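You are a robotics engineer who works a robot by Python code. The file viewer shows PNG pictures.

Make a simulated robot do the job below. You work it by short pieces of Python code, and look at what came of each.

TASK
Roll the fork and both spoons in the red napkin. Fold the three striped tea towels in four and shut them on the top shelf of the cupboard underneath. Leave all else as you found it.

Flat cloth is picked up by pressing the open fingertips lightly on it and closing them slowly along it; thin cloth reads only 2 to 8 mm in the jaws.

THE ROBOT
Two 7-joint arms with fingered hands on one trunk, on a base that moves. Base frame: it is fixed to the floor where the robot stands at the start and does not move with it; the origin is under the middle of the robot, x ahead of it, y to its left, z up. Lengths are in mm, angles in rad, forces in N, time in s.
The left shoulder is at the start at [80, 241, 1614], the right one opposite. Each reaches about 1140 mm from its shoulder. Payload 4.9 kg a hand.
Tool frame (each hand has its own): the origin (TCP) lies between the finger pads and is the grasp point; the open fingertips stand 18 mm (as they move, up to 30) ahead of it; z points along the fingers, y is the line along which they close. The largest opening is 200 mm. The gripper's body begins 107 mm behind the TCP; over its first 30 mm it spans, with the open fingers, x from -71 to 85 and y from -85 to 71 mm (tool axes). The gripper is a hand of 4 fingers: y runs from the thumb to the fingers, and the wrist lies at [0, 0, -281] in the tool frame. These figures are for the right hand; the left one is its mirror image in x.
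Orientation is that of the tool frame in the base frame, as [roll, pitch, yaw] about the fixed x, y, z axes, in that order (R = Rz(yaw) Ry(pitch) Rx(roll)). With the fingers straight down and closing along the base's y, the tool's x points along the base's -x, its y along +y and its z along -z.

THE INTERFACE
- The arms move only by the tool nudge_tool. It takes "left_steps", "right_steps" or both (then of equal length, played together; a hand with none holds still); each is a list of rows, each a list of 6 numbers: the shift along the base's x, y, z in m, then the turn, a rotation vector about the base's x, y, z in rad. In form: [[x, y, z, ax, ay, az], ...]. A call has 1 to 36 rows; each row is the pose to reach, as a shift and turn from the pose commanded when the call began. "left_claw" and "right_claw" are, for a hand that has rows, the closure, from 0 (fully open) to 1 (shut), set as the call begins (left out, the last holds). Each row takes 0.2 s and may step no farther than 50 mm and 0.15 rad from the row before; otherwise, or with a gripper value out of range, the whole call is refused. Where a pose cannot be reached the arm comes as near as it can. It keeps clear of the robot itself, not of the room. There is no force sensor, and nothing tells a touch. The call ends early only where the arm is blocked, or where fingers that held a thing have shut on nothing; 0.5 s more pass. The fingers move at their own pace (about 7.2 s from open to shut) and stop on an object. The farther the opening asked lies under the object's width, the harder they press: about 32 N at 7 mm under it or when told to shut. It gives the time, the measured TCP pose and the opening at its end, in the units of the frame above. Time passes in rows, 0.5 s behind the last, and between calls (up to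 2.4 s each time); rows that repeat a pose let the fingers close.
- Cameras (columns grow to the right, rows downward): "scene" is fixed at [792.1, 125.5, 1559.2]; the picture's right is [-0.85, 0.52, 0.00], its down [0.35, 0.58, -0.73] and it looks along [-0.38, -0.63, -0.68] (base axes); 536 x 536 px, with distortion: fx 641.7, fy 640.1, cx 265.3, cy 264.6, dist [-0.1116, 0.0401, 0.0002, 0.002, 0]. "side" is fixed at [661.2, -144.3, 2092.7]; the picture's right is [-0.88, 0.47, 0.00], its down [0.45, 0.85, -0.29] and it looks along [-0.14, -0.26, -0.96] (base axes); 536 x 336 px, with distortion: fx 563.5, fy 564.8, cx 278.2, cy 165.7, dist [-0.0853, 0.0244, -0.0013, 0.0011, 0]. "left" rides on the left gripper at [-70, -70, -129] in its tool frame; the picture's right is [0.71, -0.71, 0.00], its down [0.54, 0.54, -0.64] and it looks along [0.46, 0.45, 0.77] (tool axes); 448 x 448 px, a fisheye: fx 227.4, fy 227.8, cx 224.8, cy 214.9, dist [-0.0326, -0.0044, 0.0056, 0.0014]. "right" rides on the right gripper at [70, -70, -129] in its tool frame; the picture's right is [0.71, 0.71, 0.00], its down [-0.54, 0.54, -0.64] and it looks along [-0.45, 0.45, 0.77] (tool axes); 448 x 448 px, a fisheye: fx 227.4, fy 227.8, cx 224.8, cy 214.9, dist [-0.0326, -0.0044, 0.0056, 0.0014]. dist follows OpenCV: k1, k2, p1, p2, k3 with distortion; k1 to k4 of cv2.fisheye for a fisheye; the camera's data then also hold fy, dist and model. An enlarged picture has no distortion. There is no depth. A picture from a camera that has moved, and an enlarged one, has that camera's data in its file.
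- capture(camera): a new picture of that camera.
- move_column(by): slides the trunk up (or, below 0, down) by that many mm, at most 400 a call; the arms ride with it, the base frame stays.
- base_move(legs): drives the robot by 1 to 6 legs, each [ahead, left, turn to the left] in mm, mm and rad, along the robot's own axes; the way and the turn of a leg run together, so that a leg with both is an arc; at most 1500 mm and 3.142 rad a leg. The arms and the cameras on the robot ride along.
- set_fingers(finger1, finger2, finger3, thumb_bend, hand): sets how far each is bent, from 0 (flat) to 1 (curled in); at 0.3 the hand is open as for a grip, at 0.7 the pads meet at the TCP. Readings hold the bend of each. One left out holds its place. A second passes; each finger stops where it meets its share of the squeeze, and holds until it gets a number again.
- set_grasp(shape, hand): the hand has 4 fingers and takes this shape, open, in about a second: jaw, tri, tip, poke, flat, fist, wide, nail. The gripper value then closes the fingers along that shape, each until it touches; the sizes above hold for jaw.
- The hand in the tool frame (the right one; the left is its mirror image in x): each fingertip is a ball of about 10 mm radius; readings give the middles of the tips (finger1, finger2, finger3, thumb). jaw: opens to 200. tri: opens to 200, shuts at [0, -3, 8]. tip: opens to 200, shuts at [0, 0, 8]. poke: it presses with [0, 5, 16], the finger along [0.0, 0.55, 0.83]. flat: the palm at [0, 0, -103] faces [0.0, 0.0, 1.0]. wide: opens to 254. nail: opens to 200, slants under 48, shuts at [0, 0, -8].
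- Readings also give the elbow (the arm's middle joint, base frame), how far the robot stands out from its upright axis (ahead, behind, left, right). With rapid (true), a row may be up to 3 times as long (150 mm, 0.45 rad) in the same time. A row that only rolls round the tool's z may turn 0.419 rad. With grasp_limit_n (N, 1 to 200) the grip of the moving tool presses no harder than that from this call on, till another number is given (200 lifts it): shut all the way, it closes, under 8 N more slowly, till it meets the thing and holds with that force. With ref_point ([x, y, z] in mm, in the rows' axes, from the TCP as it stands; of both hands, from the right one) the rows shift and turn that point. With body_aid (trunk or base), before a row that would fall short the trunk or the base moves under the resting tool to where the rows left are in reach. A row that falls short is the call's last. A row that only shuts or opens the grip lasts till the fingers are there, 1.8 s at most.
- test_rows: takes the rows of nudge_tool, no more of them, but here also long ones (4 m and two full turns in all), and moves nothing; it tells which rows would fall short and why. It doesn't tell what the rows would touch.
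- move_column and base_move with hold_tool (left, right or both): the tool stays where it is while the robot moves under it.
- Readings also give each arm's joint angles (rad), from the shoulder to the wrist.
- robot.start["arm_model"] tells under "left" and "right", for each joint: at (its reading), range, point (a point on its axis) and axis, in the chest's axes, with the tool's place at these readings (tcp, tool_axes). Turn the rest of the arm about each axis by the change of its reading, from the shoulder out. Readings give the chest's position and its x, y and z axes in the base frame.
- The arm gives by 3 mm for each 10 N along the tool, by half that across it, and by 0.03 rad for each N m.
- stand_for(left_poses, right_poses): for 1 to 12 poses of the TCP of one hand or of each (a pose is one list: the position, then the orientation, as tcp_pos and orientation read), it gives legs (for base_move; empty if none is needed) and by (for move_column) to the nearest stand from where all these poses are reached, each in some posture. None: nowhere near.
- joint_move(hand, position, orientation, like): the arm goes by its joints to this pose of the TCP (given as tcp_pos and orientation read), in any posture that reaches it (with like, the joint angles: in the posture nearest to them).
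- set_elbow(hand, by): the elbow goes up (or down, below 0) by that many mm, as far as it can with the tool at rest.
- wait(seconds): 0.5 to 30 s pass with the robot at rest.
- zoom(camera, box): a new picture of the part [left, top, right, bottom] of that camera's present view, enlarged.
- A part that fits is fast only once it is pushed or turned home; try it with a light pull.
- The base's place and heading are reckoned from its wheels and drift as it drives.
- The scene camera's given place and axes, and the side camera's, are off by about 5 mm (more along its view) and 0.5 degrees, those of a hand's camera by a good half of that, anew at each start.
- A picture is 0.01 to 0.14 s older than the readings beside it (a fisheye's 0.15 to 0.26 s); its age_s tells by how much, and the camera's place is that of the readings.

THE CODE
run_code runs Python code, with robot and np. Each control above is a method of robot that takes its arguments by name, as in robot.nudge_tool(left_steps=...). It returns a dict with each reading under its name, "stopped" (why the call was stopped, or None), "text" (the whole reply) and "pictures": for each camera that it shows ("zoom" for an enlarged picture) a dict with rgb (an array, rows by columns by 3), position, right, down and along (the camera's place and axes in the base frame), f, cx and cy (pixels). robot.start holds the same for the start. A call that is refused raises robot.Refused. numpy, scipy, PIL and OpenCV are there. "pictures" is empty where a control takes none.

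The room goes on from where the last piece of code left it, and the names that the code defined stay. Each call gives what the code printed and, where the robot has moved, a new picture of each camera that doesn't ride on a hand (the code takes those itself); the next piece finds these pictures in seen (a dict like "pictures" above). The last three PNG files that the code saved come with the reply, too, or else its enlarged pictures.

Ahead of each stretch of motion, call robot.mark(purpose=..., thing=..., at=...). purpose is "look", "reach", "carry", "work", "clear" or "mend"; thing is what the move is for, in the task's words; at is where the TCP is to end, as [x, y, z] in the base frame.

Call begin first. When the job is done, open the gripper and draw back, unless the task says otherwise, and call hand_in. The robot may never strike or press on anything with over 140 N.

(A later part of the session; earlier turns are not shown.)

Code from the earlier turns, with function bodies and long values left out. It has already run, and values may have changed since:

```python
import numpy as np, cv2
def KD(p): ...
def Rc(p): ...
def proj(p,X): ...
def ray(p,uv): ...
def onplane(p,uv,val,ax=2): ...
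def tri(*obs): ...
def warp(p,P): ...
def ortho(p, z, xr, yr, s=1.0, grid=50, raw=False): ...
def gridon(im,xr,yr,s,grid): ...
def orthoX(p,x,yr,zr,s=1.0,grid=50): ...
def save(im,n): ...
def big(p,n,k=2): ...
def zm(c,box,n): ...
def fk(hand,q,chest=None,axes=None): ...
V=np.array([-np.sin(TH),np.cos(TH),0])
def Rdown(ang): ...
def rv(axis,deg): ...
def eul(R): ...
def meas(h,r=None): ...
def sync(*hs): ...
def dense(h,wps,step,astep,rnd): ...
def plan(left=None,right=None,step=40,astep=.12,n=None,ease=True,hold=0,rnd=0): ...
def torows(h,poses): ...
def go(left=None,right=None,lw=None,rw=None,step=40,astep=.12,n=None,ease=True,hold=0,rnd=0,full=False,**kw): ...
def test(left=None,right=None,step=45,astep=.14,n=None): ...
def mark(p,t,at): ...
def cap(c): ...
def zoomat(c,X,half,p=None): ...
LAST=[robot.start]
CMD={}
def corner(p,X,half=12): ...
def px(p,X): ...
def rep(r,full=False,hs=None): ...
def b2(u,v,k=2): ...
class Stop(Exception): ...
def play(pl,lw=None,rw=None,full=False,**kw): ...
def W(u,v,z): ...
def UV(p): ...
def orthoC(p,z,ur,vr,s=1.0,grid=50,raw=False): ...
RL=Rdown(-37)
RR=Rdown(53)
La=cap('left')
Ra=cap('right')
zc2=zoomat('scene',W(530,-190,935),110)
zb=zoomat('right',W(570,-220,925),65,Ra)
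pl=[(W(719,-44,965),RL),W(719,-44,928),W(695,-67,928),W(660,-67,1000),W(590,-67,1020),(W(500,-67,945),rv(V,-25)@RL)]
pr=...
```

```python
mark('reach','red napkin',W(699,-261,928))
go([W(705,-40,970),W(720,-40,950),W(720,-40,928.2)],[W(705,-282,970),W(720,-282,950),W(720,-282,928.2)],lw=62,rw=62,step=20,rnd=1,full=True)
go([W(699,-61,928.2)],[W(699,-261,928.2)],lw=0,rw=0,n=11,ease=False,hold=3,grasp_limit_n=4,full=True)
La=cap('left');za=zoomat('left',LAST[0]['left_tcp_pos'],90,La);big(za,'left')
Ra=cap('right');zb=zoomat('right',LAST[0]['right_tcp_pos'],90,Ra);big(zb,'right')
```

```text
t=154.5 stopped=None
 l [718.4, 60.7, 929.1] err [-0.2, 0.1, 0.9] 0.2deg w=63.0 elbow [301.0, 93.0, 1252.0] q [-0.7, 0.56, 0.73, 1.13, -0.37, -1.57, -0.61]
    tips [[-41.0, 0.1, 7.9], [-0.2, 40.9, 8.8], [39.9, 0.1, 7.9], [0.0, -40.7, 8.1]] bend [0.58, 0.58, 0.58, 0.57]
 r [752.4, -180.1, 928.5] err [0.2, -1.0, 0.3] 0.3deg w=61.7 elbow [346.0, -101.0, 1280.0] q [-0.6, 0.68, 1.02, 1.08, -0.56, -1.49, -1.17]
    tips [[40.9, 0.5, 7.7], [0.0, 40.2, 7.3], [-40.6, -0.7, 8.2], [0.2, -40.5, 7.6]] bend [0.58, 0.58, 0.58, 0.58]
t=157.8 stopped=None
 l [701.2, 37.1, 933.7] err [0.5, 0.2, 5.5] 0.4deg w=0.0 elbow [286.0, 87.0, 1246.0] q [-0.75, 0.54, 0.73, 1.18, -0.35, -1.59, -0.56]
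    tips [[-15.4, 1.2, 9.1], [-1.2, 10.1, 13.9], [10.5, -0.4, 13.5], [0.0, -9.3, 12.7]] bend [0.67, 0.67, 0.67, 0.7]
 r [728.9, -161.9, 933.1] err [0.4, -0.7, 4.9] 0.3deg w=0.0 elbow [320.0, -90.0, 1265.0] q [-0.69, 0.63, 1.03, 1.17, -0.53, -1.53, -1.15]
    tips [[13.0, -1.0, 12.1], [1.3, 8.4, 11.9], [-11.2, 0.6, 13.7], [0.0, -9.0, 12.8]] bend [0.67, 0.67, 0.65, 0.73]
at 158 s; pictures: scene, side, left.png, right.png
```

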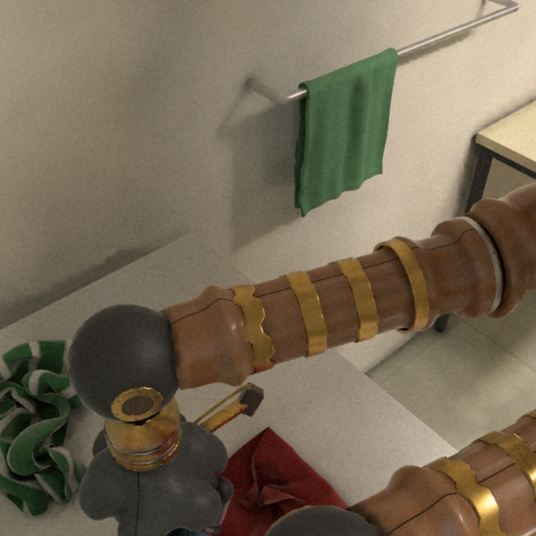

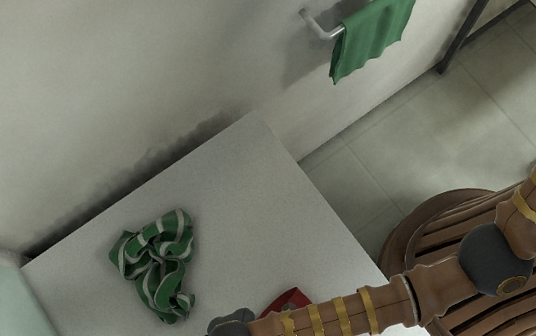

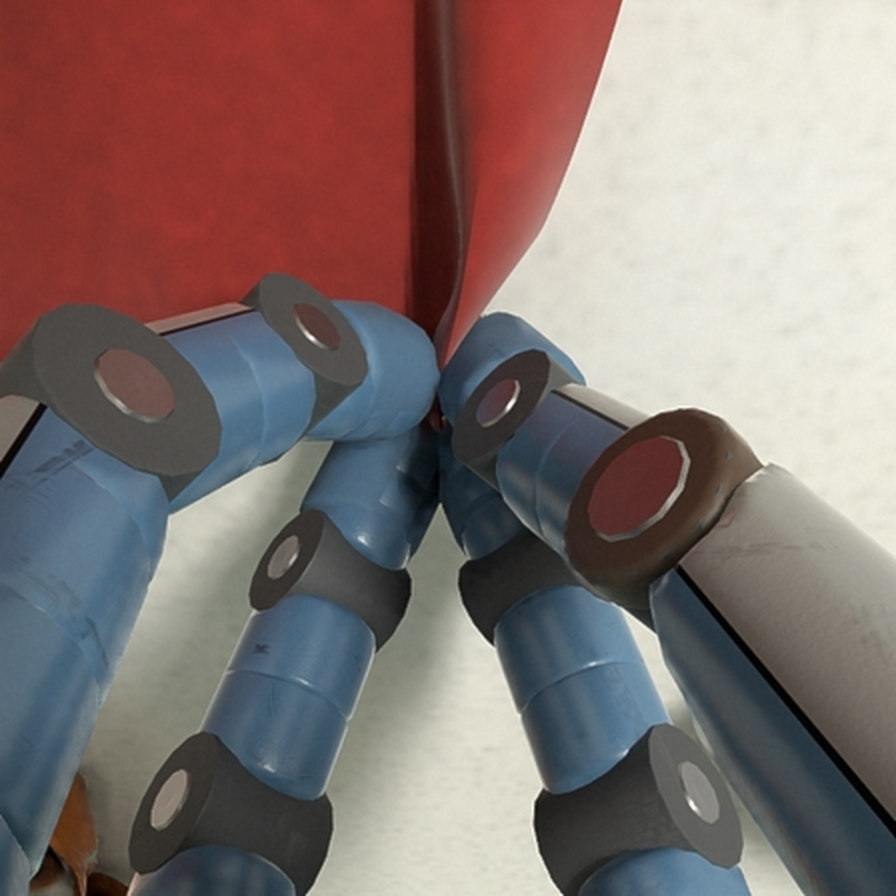

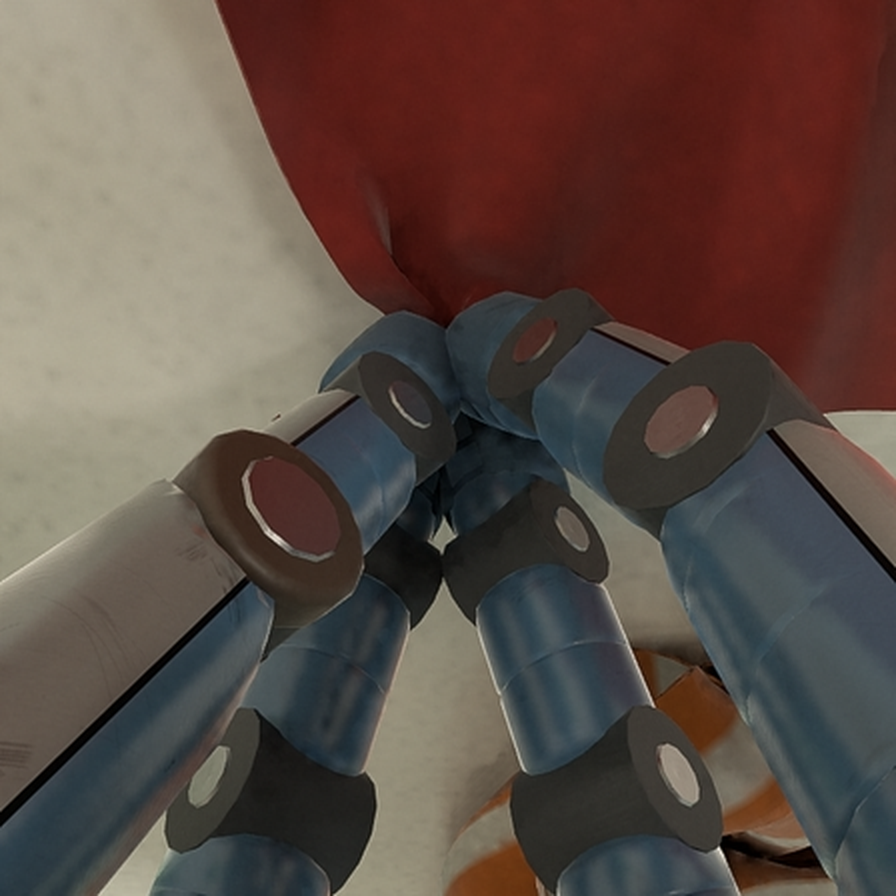

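```python
mark('work','red napkin',W(672,-261,985))
go([W(697,-61,945),W(672,-59,985)],[W(697,-261,945),W(672,-263,985)],lw=0,rw=0,step=14,rnd=1,grasp_limit_n=15,full=True)
La=cap('left');big(La,'left')
Ra=cap('right');big(Ra,'right')
```

```text
t=160.0 stopped=None
 l [673.9, 35.4, 984.4] err [0.2, 0.3, -0.6] 0.2deg w=0.0 elbow [259.0, 89.0, 1231.0] q [-0.82, 0.48, 0.72, 1.4, -0.32, -1.75, -0.55]
    tips [[-14.7, 2.1, 9.4], [-3.2, 10.0, 10.7], [8.2, 3.4, 12.2], [-0.4, -7.7, 11.4]] bend [0.68, 0.69, 0.67, 0.7]
 r [701.8, -167.7, 985.2] err [-0.3, -0.8, 0.2] 0.2deg w=0.0 elbow [292.0, -79.0, 1253.0] q [-0.79, 0.59, 1.06, 1.4, -0.51, -1.7, -1.19]
    tips [[13.7, 0.6, 10.7], [-0.6, 8.7, 10.3], [-11.9, 1.4, 11.2], [0.0, -8.2, 9.2]] bend [0.67, 0.69, 0.67, 0.7]
at 160 s; pictures: scene, side, left.png, right.png
```

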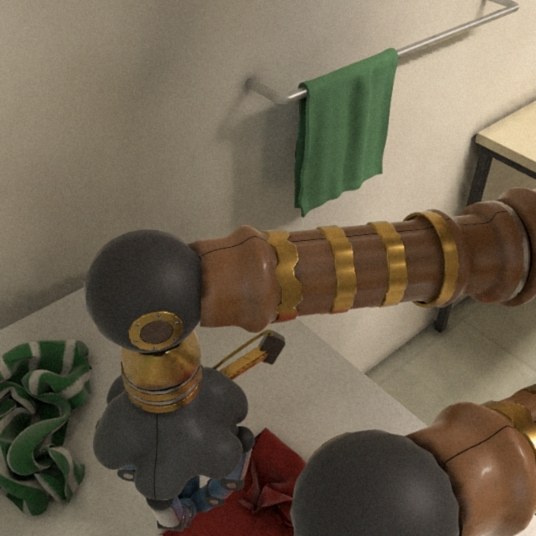

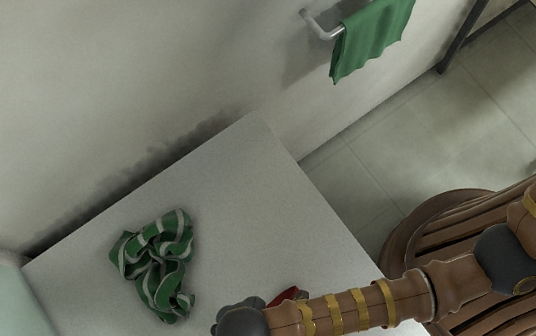

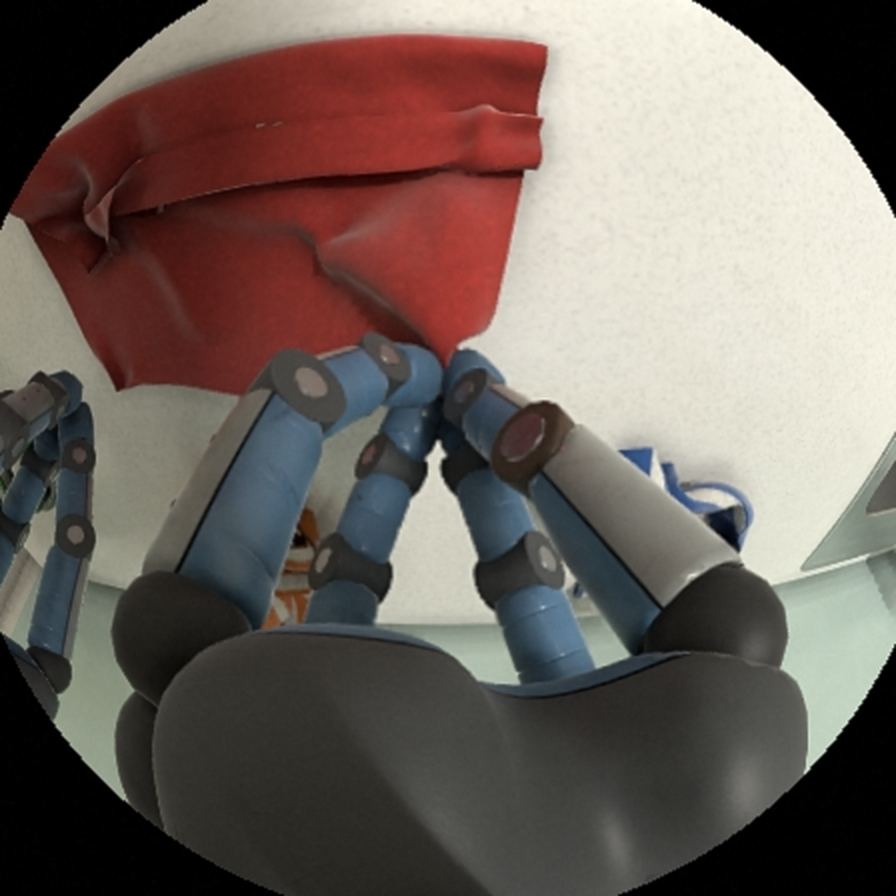

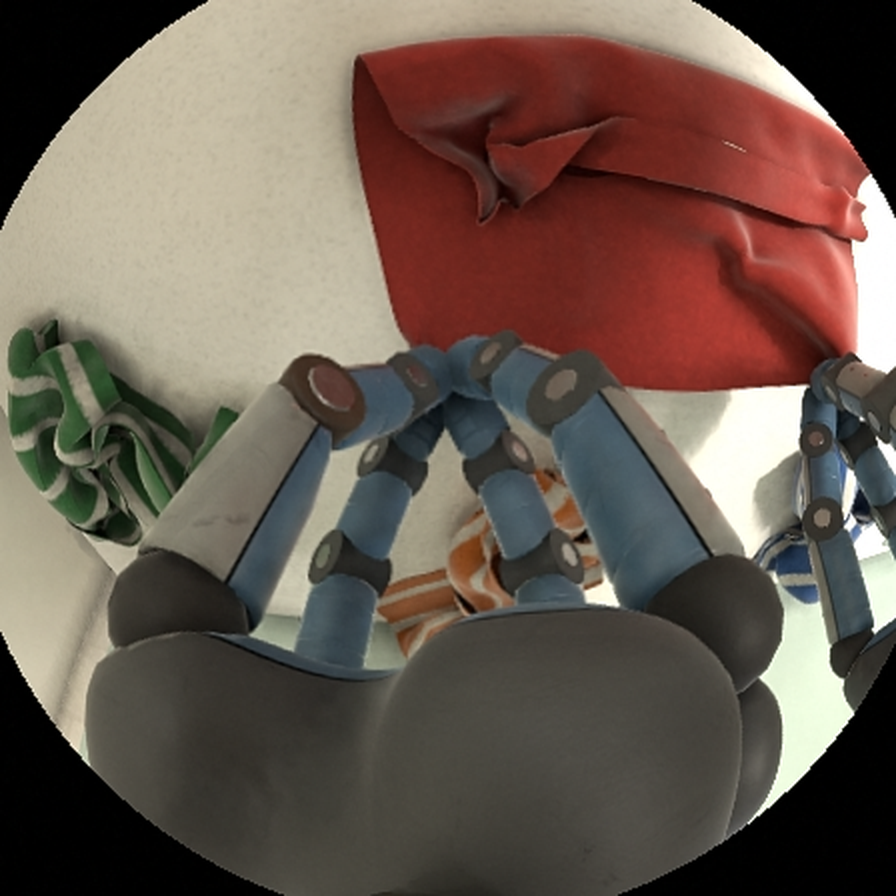

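```python
mark('mend','red napkin',W(705,-265,955))
go(right=[W(705,-268,960)],rw=76,n=5,ease=False)
Ra=cap('right');zb=zoomat('right',W(680,-255,913),100,Ra)
save(orthoC(zb,913,(600,760),(-340,-160),5,20),'o1');big(zb,'right')
La=cap('left');za=zoomat('left',W(690,-200,925),60,La);big(za,'left')
```

```text
t=161.9 stopped=None
 r [736.5, -167.8, 960.3] err [1.1, -0.5, 0.3] 0.3deg w=77.5 elbow [326.0, -84.0, 1272.0] q [-0.69, 0.66, 1.04, 1.22, -0.55, -1.59, -1.18]
at 162 s; pictures: scene, side, o1.png, right.png, left.png
```

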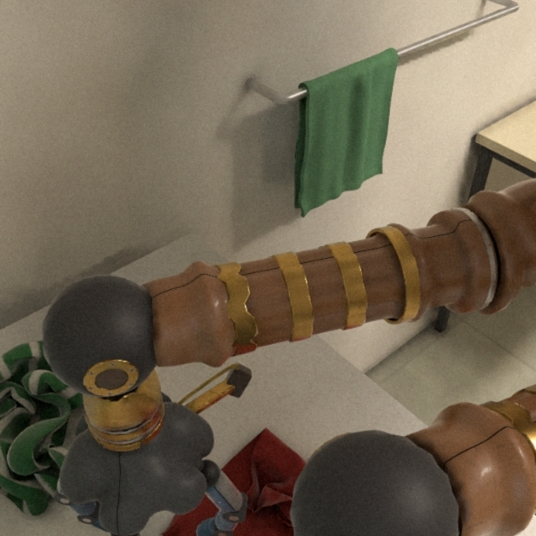

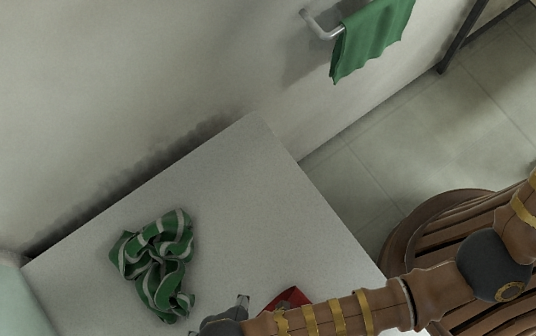

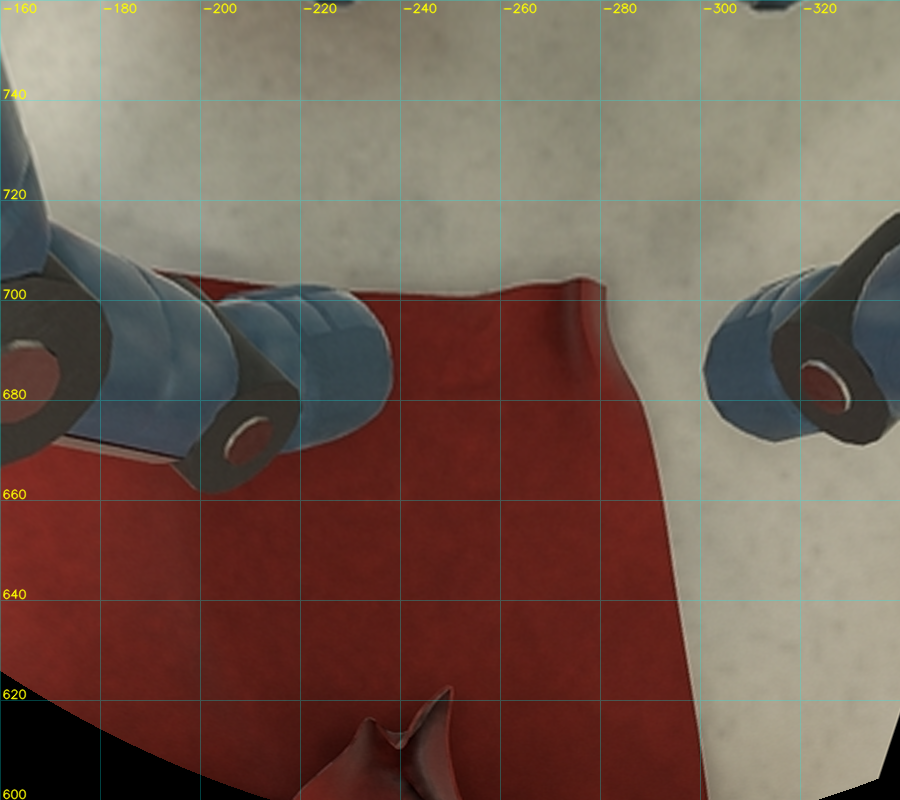

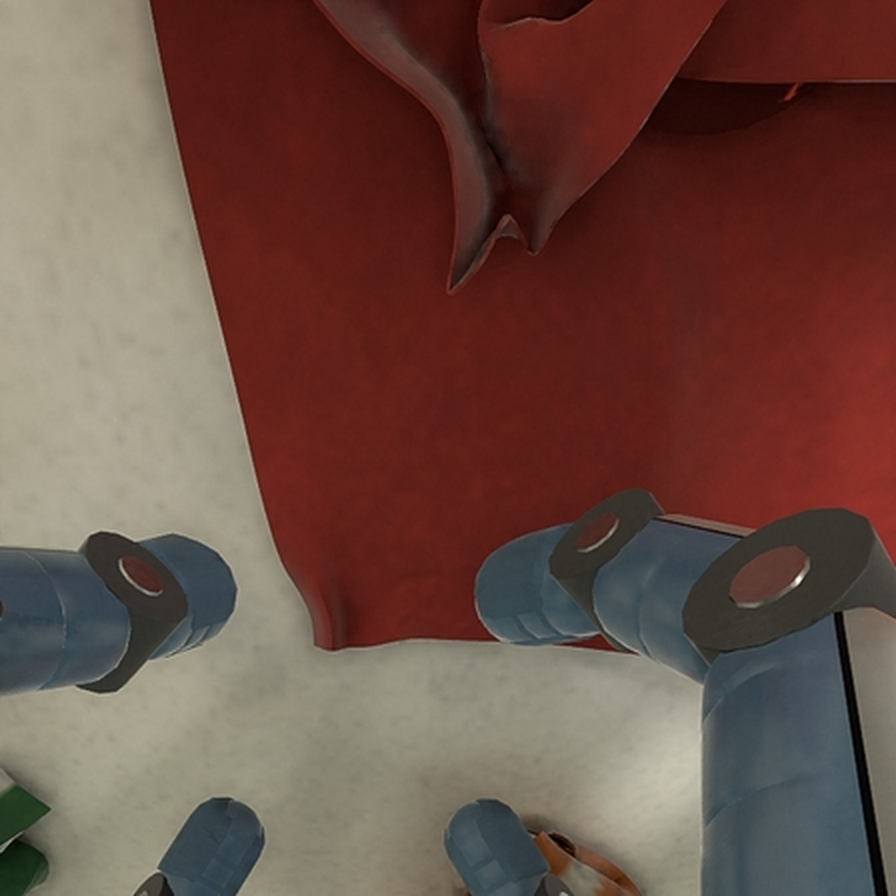

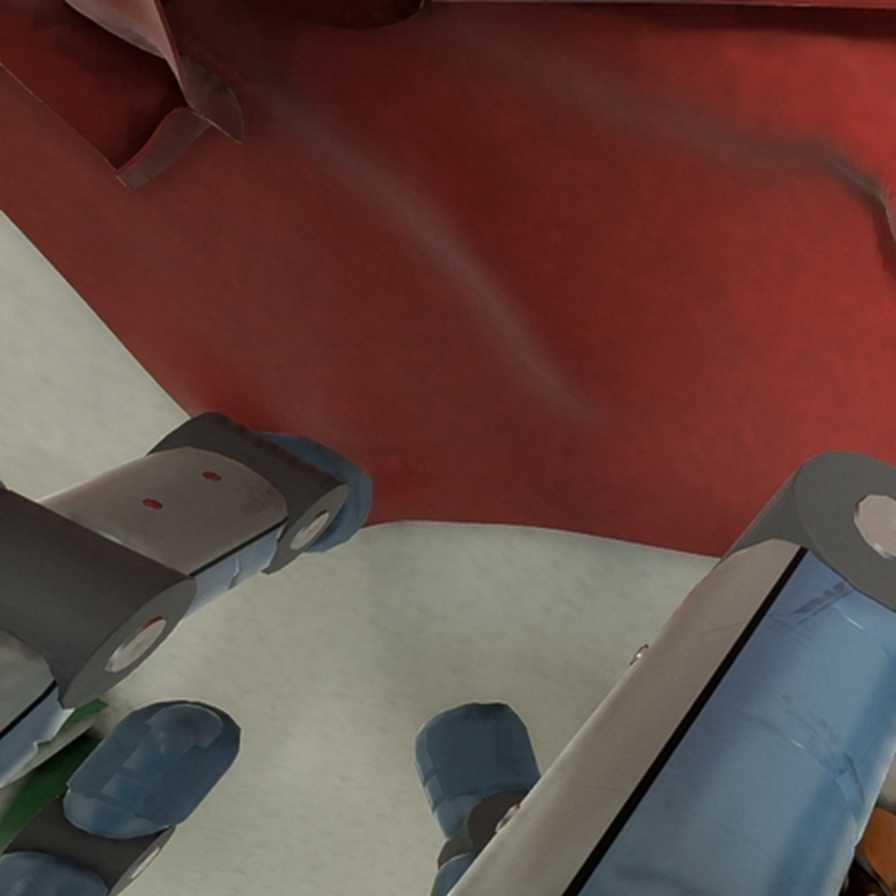

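```python
go(right=[W(722,-258,945),W(723,-258,928.2)],step=12,rnd=1)
go(right=[W(697,-236,928.2)],rw=0,n=13,ease=False,hold=3,grasp_limit_n=4,full=True)
Ra=cap('right');zb=zoomat('right',LAST[0]['right_tcp_pos'],90,Ra);big(zb,'right')
```

```text
t=163.3 stopped=None
 r [751.7, -155.6, 928.5] err [-0.2, -0.7, 0.3] 0.3deg w=77.3 elbow [343.0, -92.0, 1282.0] q [-0.63, 0.69, 1.02, 1.06, -0.57, -1.49, -1.13]
t=167.0 stopped=None
 r [723.7, -137.2, 932.8] err [0.6, -0.5, 4.6] 0.3deg w=0.0 elbow [311.0, -81.0, 1264.0] q [-0.73, 0.62, 1.03, 1.18, -0.52, -1.54, -1.11]
    tips [[13.4, 2.0, 11.4], [1.5, 10.1, 12.7], [-9.7, 0.2, 12.8], [-0.2, -10.0, 12.2]] bend [0.67, 0.66, 0.66, 0.7]
at 167 s; pictures: scene, side, right.png
```

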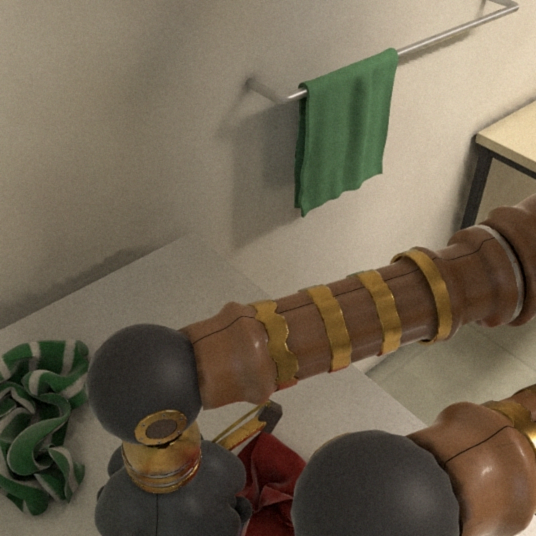

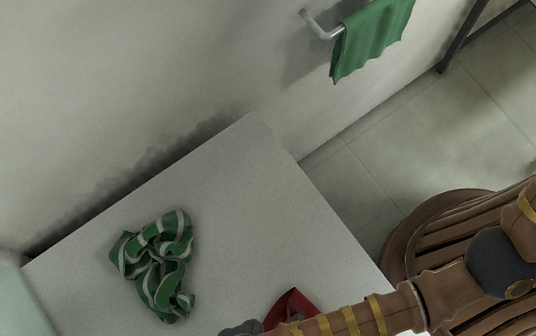

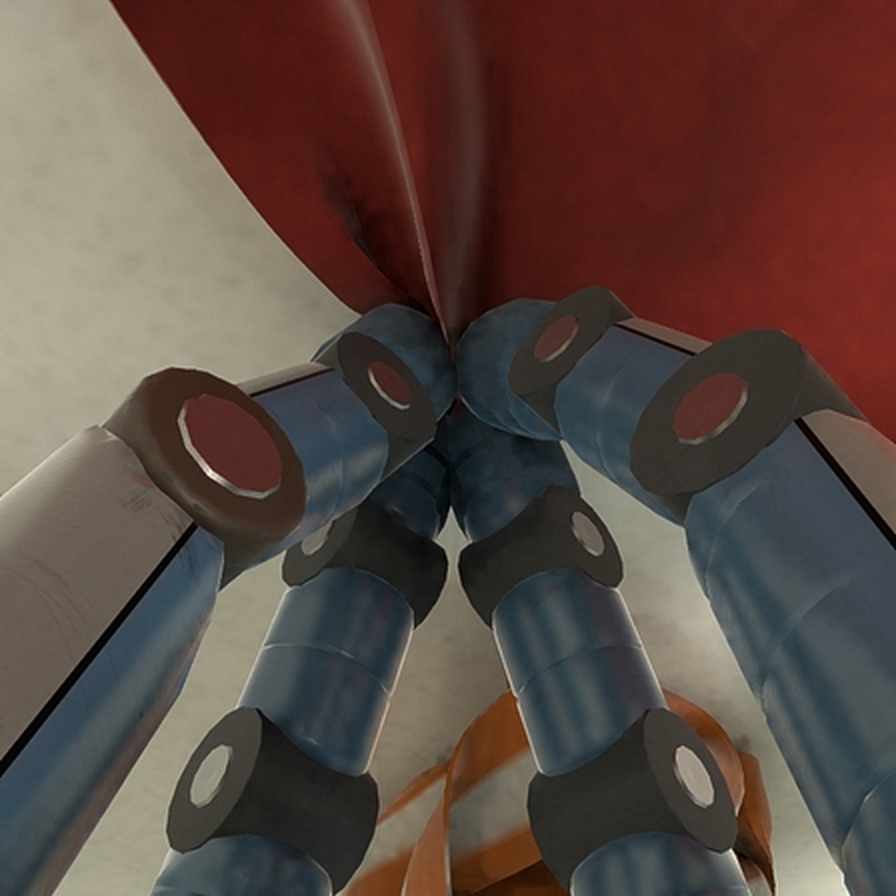

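```python
mark('work','red napkin',W(600,-240,1018))
go([W(668,-58,988),W(645,-57,1008),(W(600,-57,1018),rv(V,-8)@RL)],[W(695,-236,945),W(672,-238,985),W(645,-239,1008),(W(600,-240,1018),rv(V,-8)@RR)],rw=0,step=17,rnd=1,grasp_limit_n=15,full=True)
La=cap('left');big(La,'left')
Ra=cap('right');big(Ra,'right')
```

```text
t=169.8 stopped=None
 l [601.4, 26.9, 1017.4] err [-0.7, -0.2, -0.6] 0.4deg w=0.0 elbow [175.0, 132.0, 1188.0] q [-1.05, 0.26, 0.74, 1.75, -0.24, -1.81, -0.4]
    tips [[-14.7, 2.1, 9.4], [-3.2, 10.0, 10.7], [8.2, 3.4, 12.2], [-0.4, -7.7, 11.4]] bend [0.68, 0.69, 0.67, 0.7]
 r [627.8, -155.1, 1018.0] err [0.2, -0.9, 0.0] 0.4deg w=0.0 elbow [187.0, -101.0, 1200.0] q [-1.14, 0.36, 1.22, 1.8, -0.31, -1.77, -1.09]
    tips [[12.6, 0.9, 10.9], [1.9, 8.0, 12.0], [-9.8, -0.8, 13.1], [-0.2, -11.2, 11.3]] bend [0.67, 0.67, 0.66, 0.7]
at 170 s; pictures: scene, side, left.png, right.png
```

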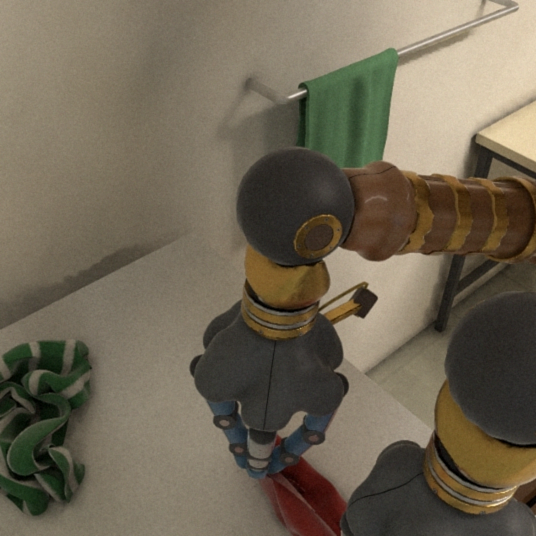

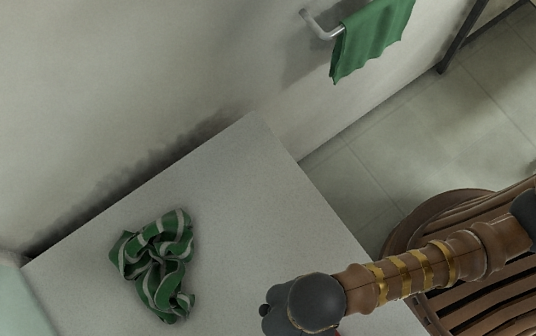

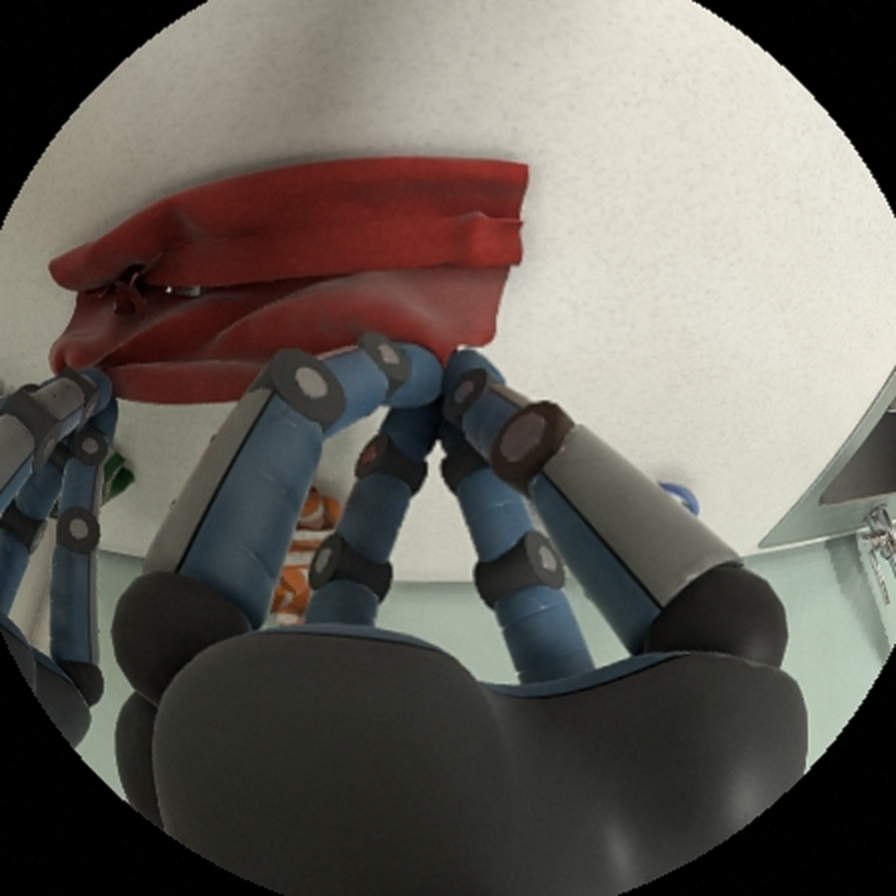

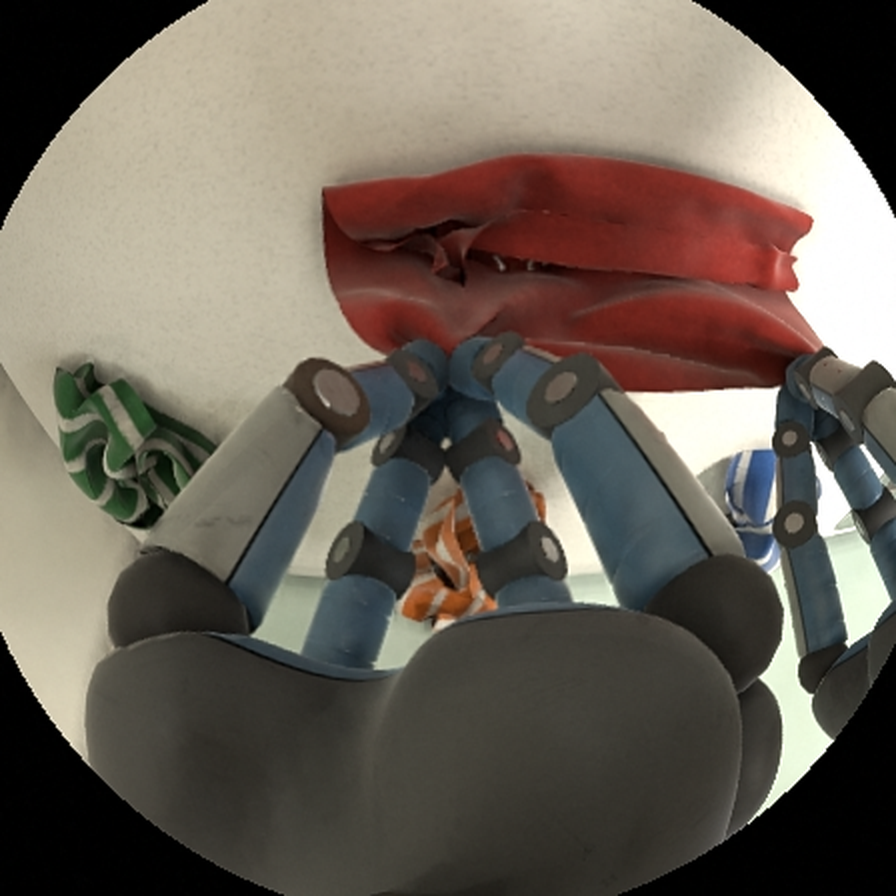

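```python
mark('work','red napkin',W(512,-244,962))
go([(W(560,-54,1010),rv(V,-20)@RL),(W(525,-53,985),rv(V,-30)@RL),(W(505,-53,958),rv(V,-35)@RL)],[(W(562,-243,1012),rv(V,-20)@RR),(W(530,-244,988),rv(V,-30)@RR),(W(512,-244,962),rv(V,-35)@RR)],step=17,rnd=1,full=True)
La=cap('left');big(La,'left')
Ra=cap('right');big(Ra,'right')
zc2=zoomat('scene',W(540,-190,935),110);big(zc2,'z2',2)
```

```text
t=173.6 stopped=None
 l [507.0, 17.6, 958.1] err [-0.5, -0.2, 0.1] 0.2deg w=0.0 elbow [82.0, 315.0, 1171.0] q [-1.34, -0.24, 0.48, 1.93, -0.41, -1.4, 0.25]
    tips [[-14.7, 2.1, 9.4], [-3.2, 10.0, 10.7], [8.2, 3.4, 12.2], [-0.4, -7.7, 11.4]] bend [0.68, 0.69, 0.67, 0.7]
 r [541.3, -170.6, 962.8] err [0.3, -0.2, 0.8] 0.1deg w=0.0 elbow [52.0, -445.0, 1215.0] q [-1.3, -0.55, 0.7, 2.05, -0.0, -1.1, -0.16]
    tips [[12.6, 0.9, 10.9], [1.9, 8.0, 12.0], [-9.8, -0.8, 13.1], [-0.2, -11.2, 11.3]] bend [0.67, 0.67, 0.66, 0.7]
at 174 s; pictures: scene, side, left.png, right.png, z2.png
```

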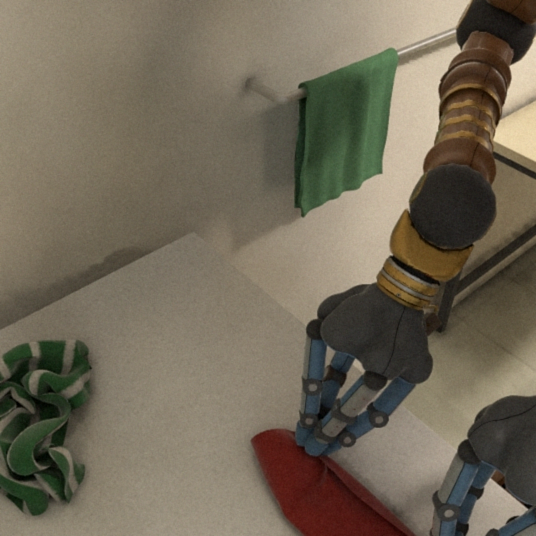

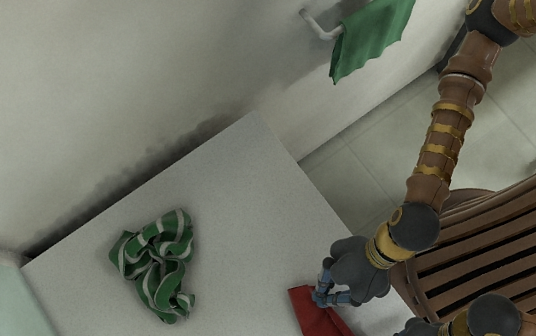

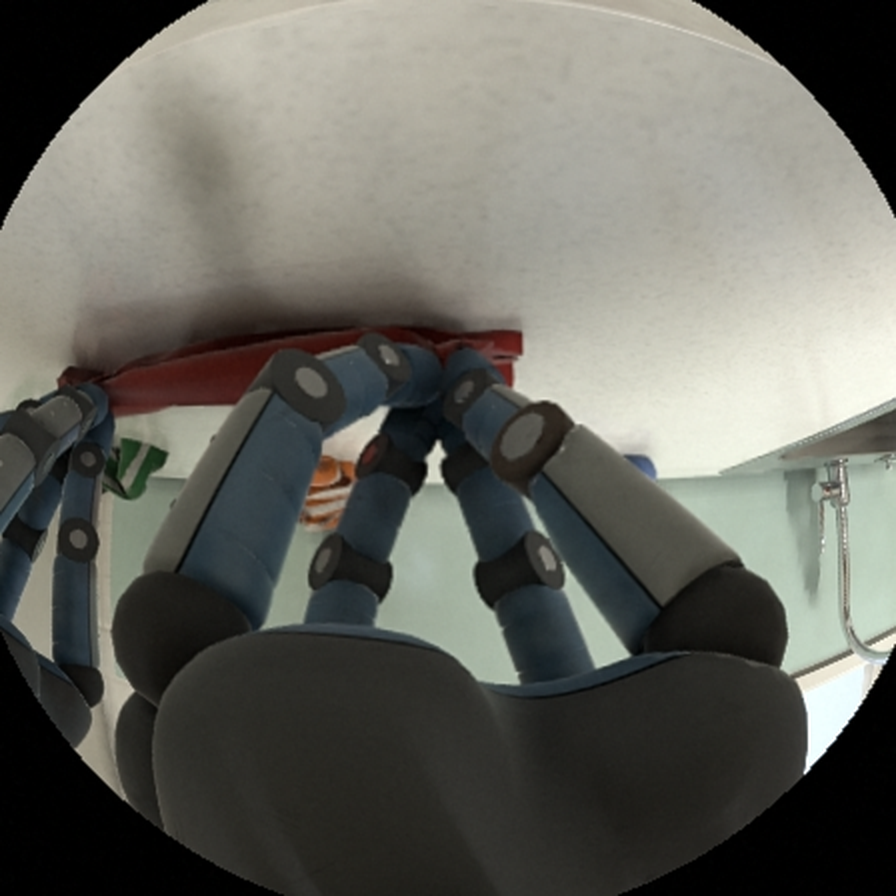

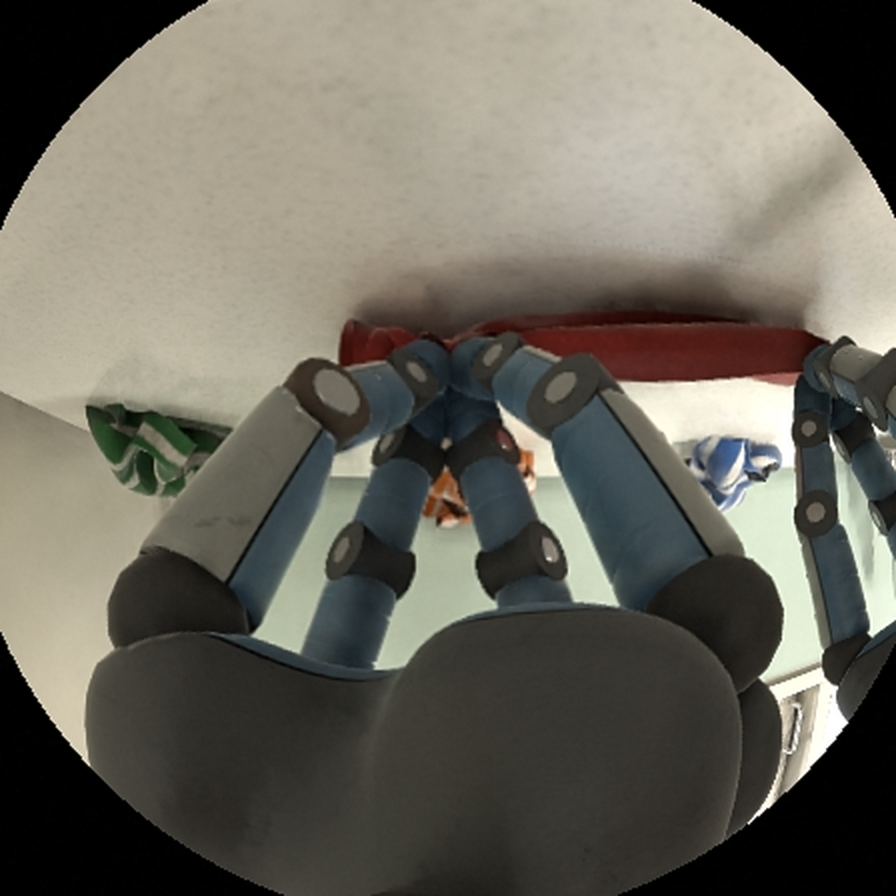

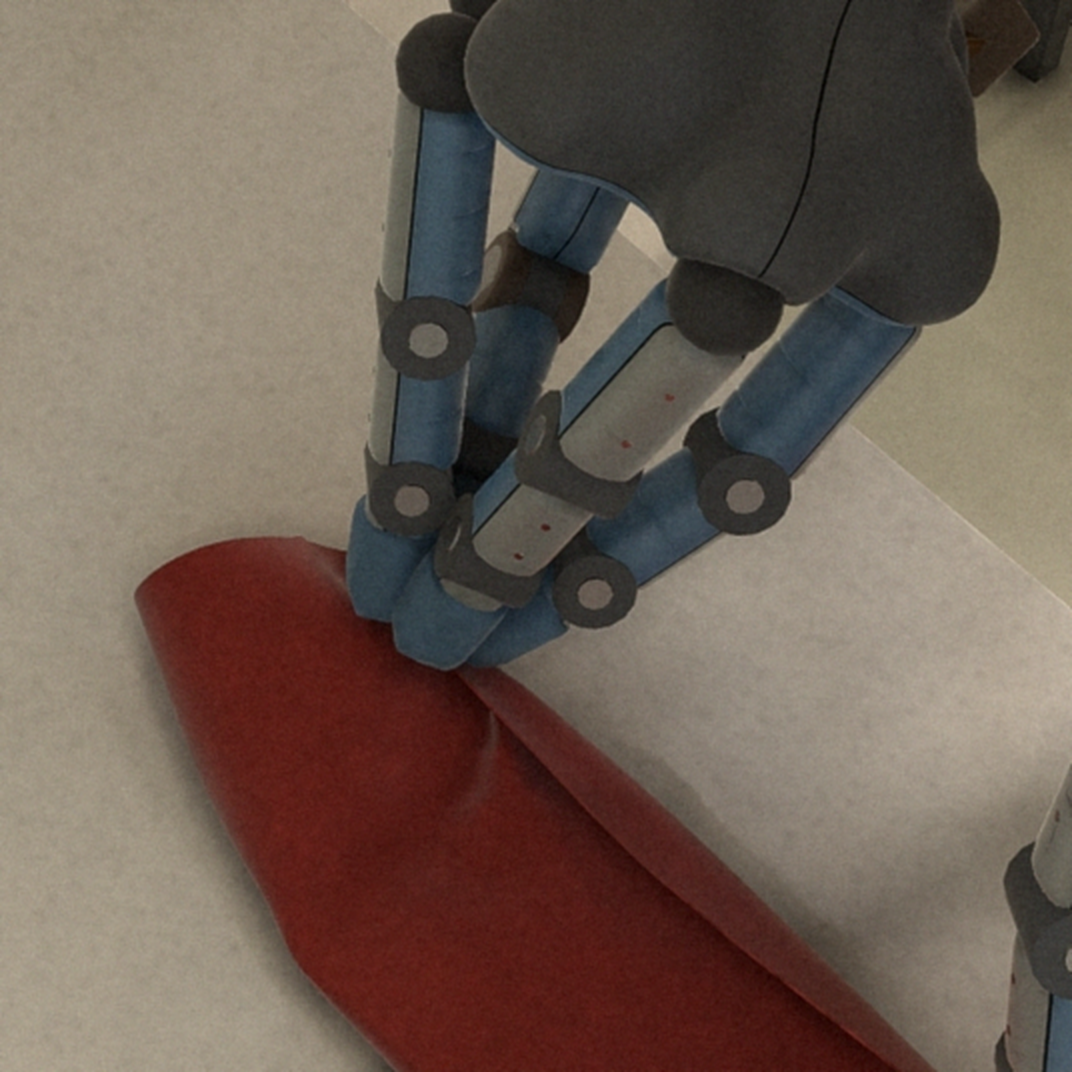

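```python
print('far side',UV(onplane(zc2,[b2(136,597),b2(210,790),b2(298,965),b2(395,1068)],922)))
print('near side L',UV(onplane(La,[b2(522,331),b2(420,327)],918)),'R',UV(onplane(Ra,[b2(348,320),b2(600,313),b2(680,313)],918)))
za=zoomat('left',W(525,-120,935),70,La);big(za,'left')
zb=zoomat('right',W(525,-170,935),80,Ra);big(zb,'right')
```

```text
far side [[ 565.1 -299.7  922. ]
 [ 582.9 -250.2  922. ]
 [ 594.2 -206.6  922. ]
 [ 592.9 -176.6  922. ]]
near side L [[517.6 -22.6 918. ]
 [514.6 -65.1 918. ]] R [[ 524.1 -287.4  918. ]
 [ 515.6 -181.6  918. ]
 [ 509.7 -145.4  918. ]]
at 174 s; pictures: left.png, right.png
```

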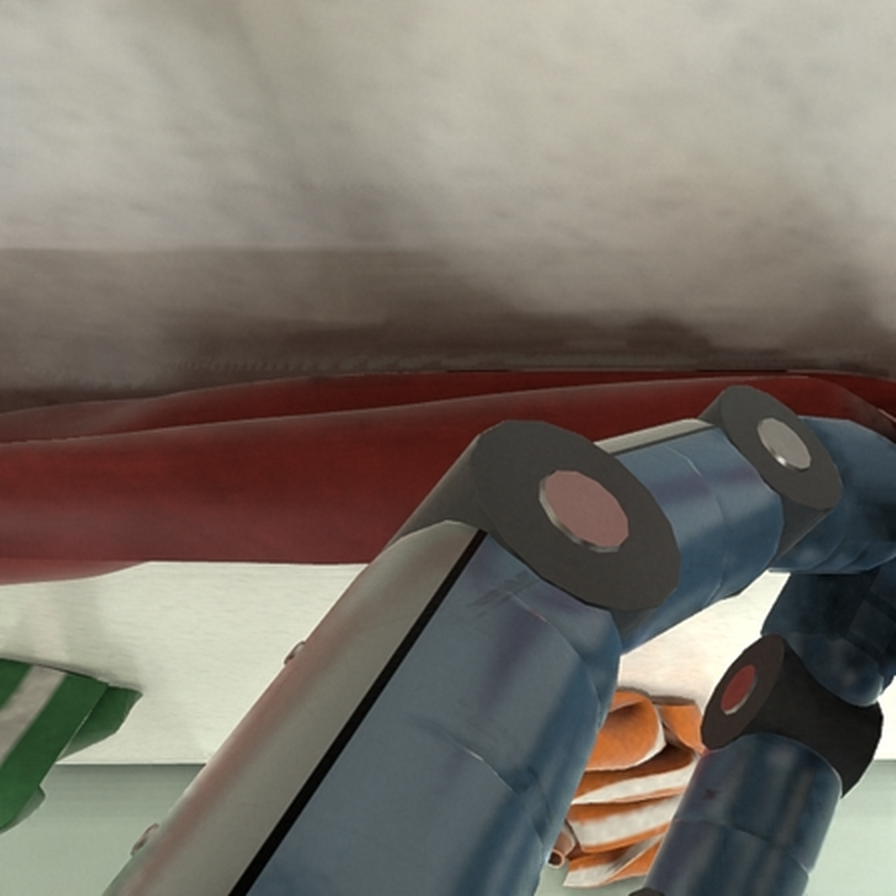

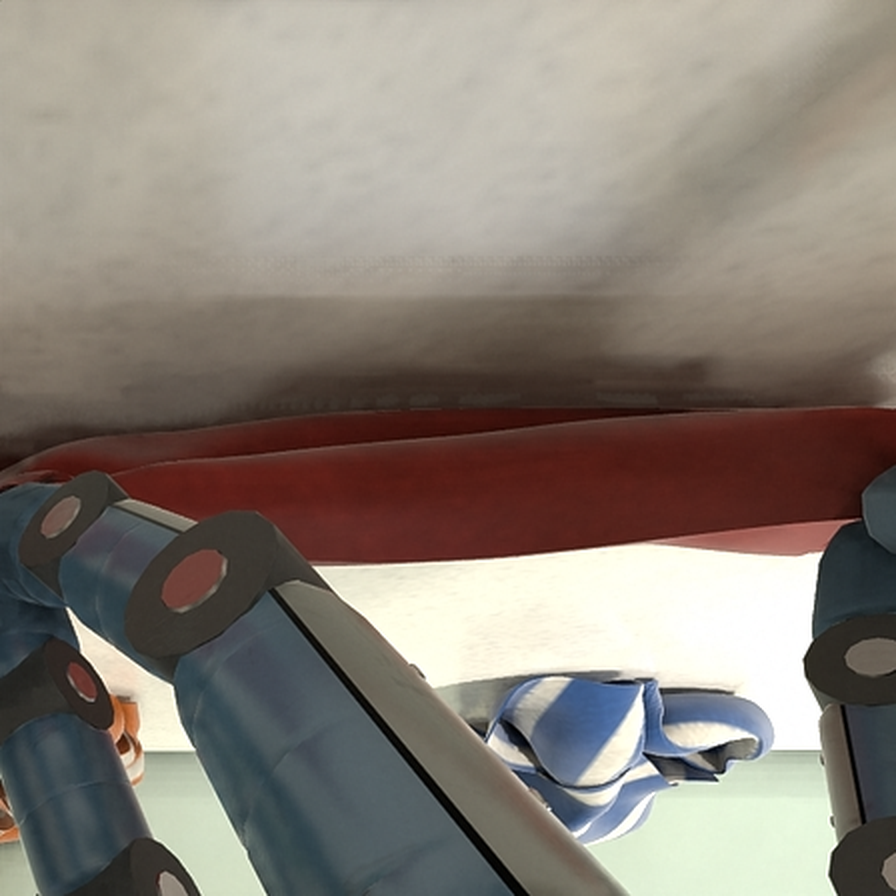

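```python
def camfrom(h,p,R):
    ref=cap(h);p0,R0=meas(h);c=dict(ref)
    c['position']=np.array(p)+R@R0.T@(ref['position']-p0)
    for k in('right','down','along'): c[k]=R@R0.T@ref[k]
    return c
c1=camfrom('left',[673.9,35.4,984.4],RL);c2=camfrom('left',[601.4,26.9,1017.4],rv(V,-8)@RL)
print(UV(onplane(c1,[b2(420,35),b2(250,55),b2(430,172),b2(250,183)],922)))
print(UV(onplane(c2,[b2(415,156),b2(250,175),b2(430,267),b2(250,281),b2(185,290)],922)))
```

```text
[[ 535.3  -70.1  922. ]
 [ 533.4 -140.1  922. ]
 [ 596.5  -66.7  922. ]
 [ 593.5 -145.   922. ]]
[[ 531.   -72.6  922. ]
 [ 531.5 -153.1  922. ]
 [ 590.8  -67.1  922. ]
 [ 592.5 -166.7  922. ]
 [ 592.6 -211.6  922. ]]
at 174 s; pictures: none, as the robot has not moved
```

```python
mark('work','red napkin',W(492,-246,932))
go([(W(488,-52,944),rv(V,-43)@RL),W(476,-51,931)],[(W(499,-245,947),rv(V,-43)@RR),W(490,-246,932)],step=9,rnd=1,full=True)
zc2=zoomat('scene',W(540,-190,935),110);big(zc2,'z2',2)
print('far side',UV(onplane(zc2,[b2(136,597),b2(210,790),b2(298,965),b2(395,1068)],922)))
Ra=cap('right');big(Ra,'right')
```

```text
t=175.2 stopped=None
 l [478.4, 14.9, 934.6] err [-0.1, -0.8, 3.6] 0.4deg w=0.0 elbow [74.0, 343.0, 1177.0] q [-1.38, -0.31, 0.35, 1.88, -0.61, -1.31, 0.49]
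    tips [[-15.1, 2.7, 9.3], [-3.2, 10.0, 10.7], [8.2, 3.4, 12.2], [0.0, -7.1, 12.0]] bend [0.68, 0.68, 0.67, 0.7]
 r [519.5, -174.7, 935.1] err [0.0, 0.7, 3.1] 0.3deg w=0.0 elbow [14.0, -458.0, 1226.0] q [-1.18, -0.61, 0.52, 2.0, -0.22, -0.86, 0.01]
    tips [[12.9, 1.6, 10.8], [1.9, 8.0, 12.0], [-9.0, 0.8, 13.2], [-0.2, -11.2, 11.3]] bend [0.67, 0.66, 0.66, 0.7]
far side [[ 565.1 -299.7  922. ]
 [ 582.9 -250.2  922. ]
 [ 594.2 -206.6  922. ]
 [ 592.9 -176.6  922. ]]
at 175 s; pictures: scene, side, z2.png, right.png
```

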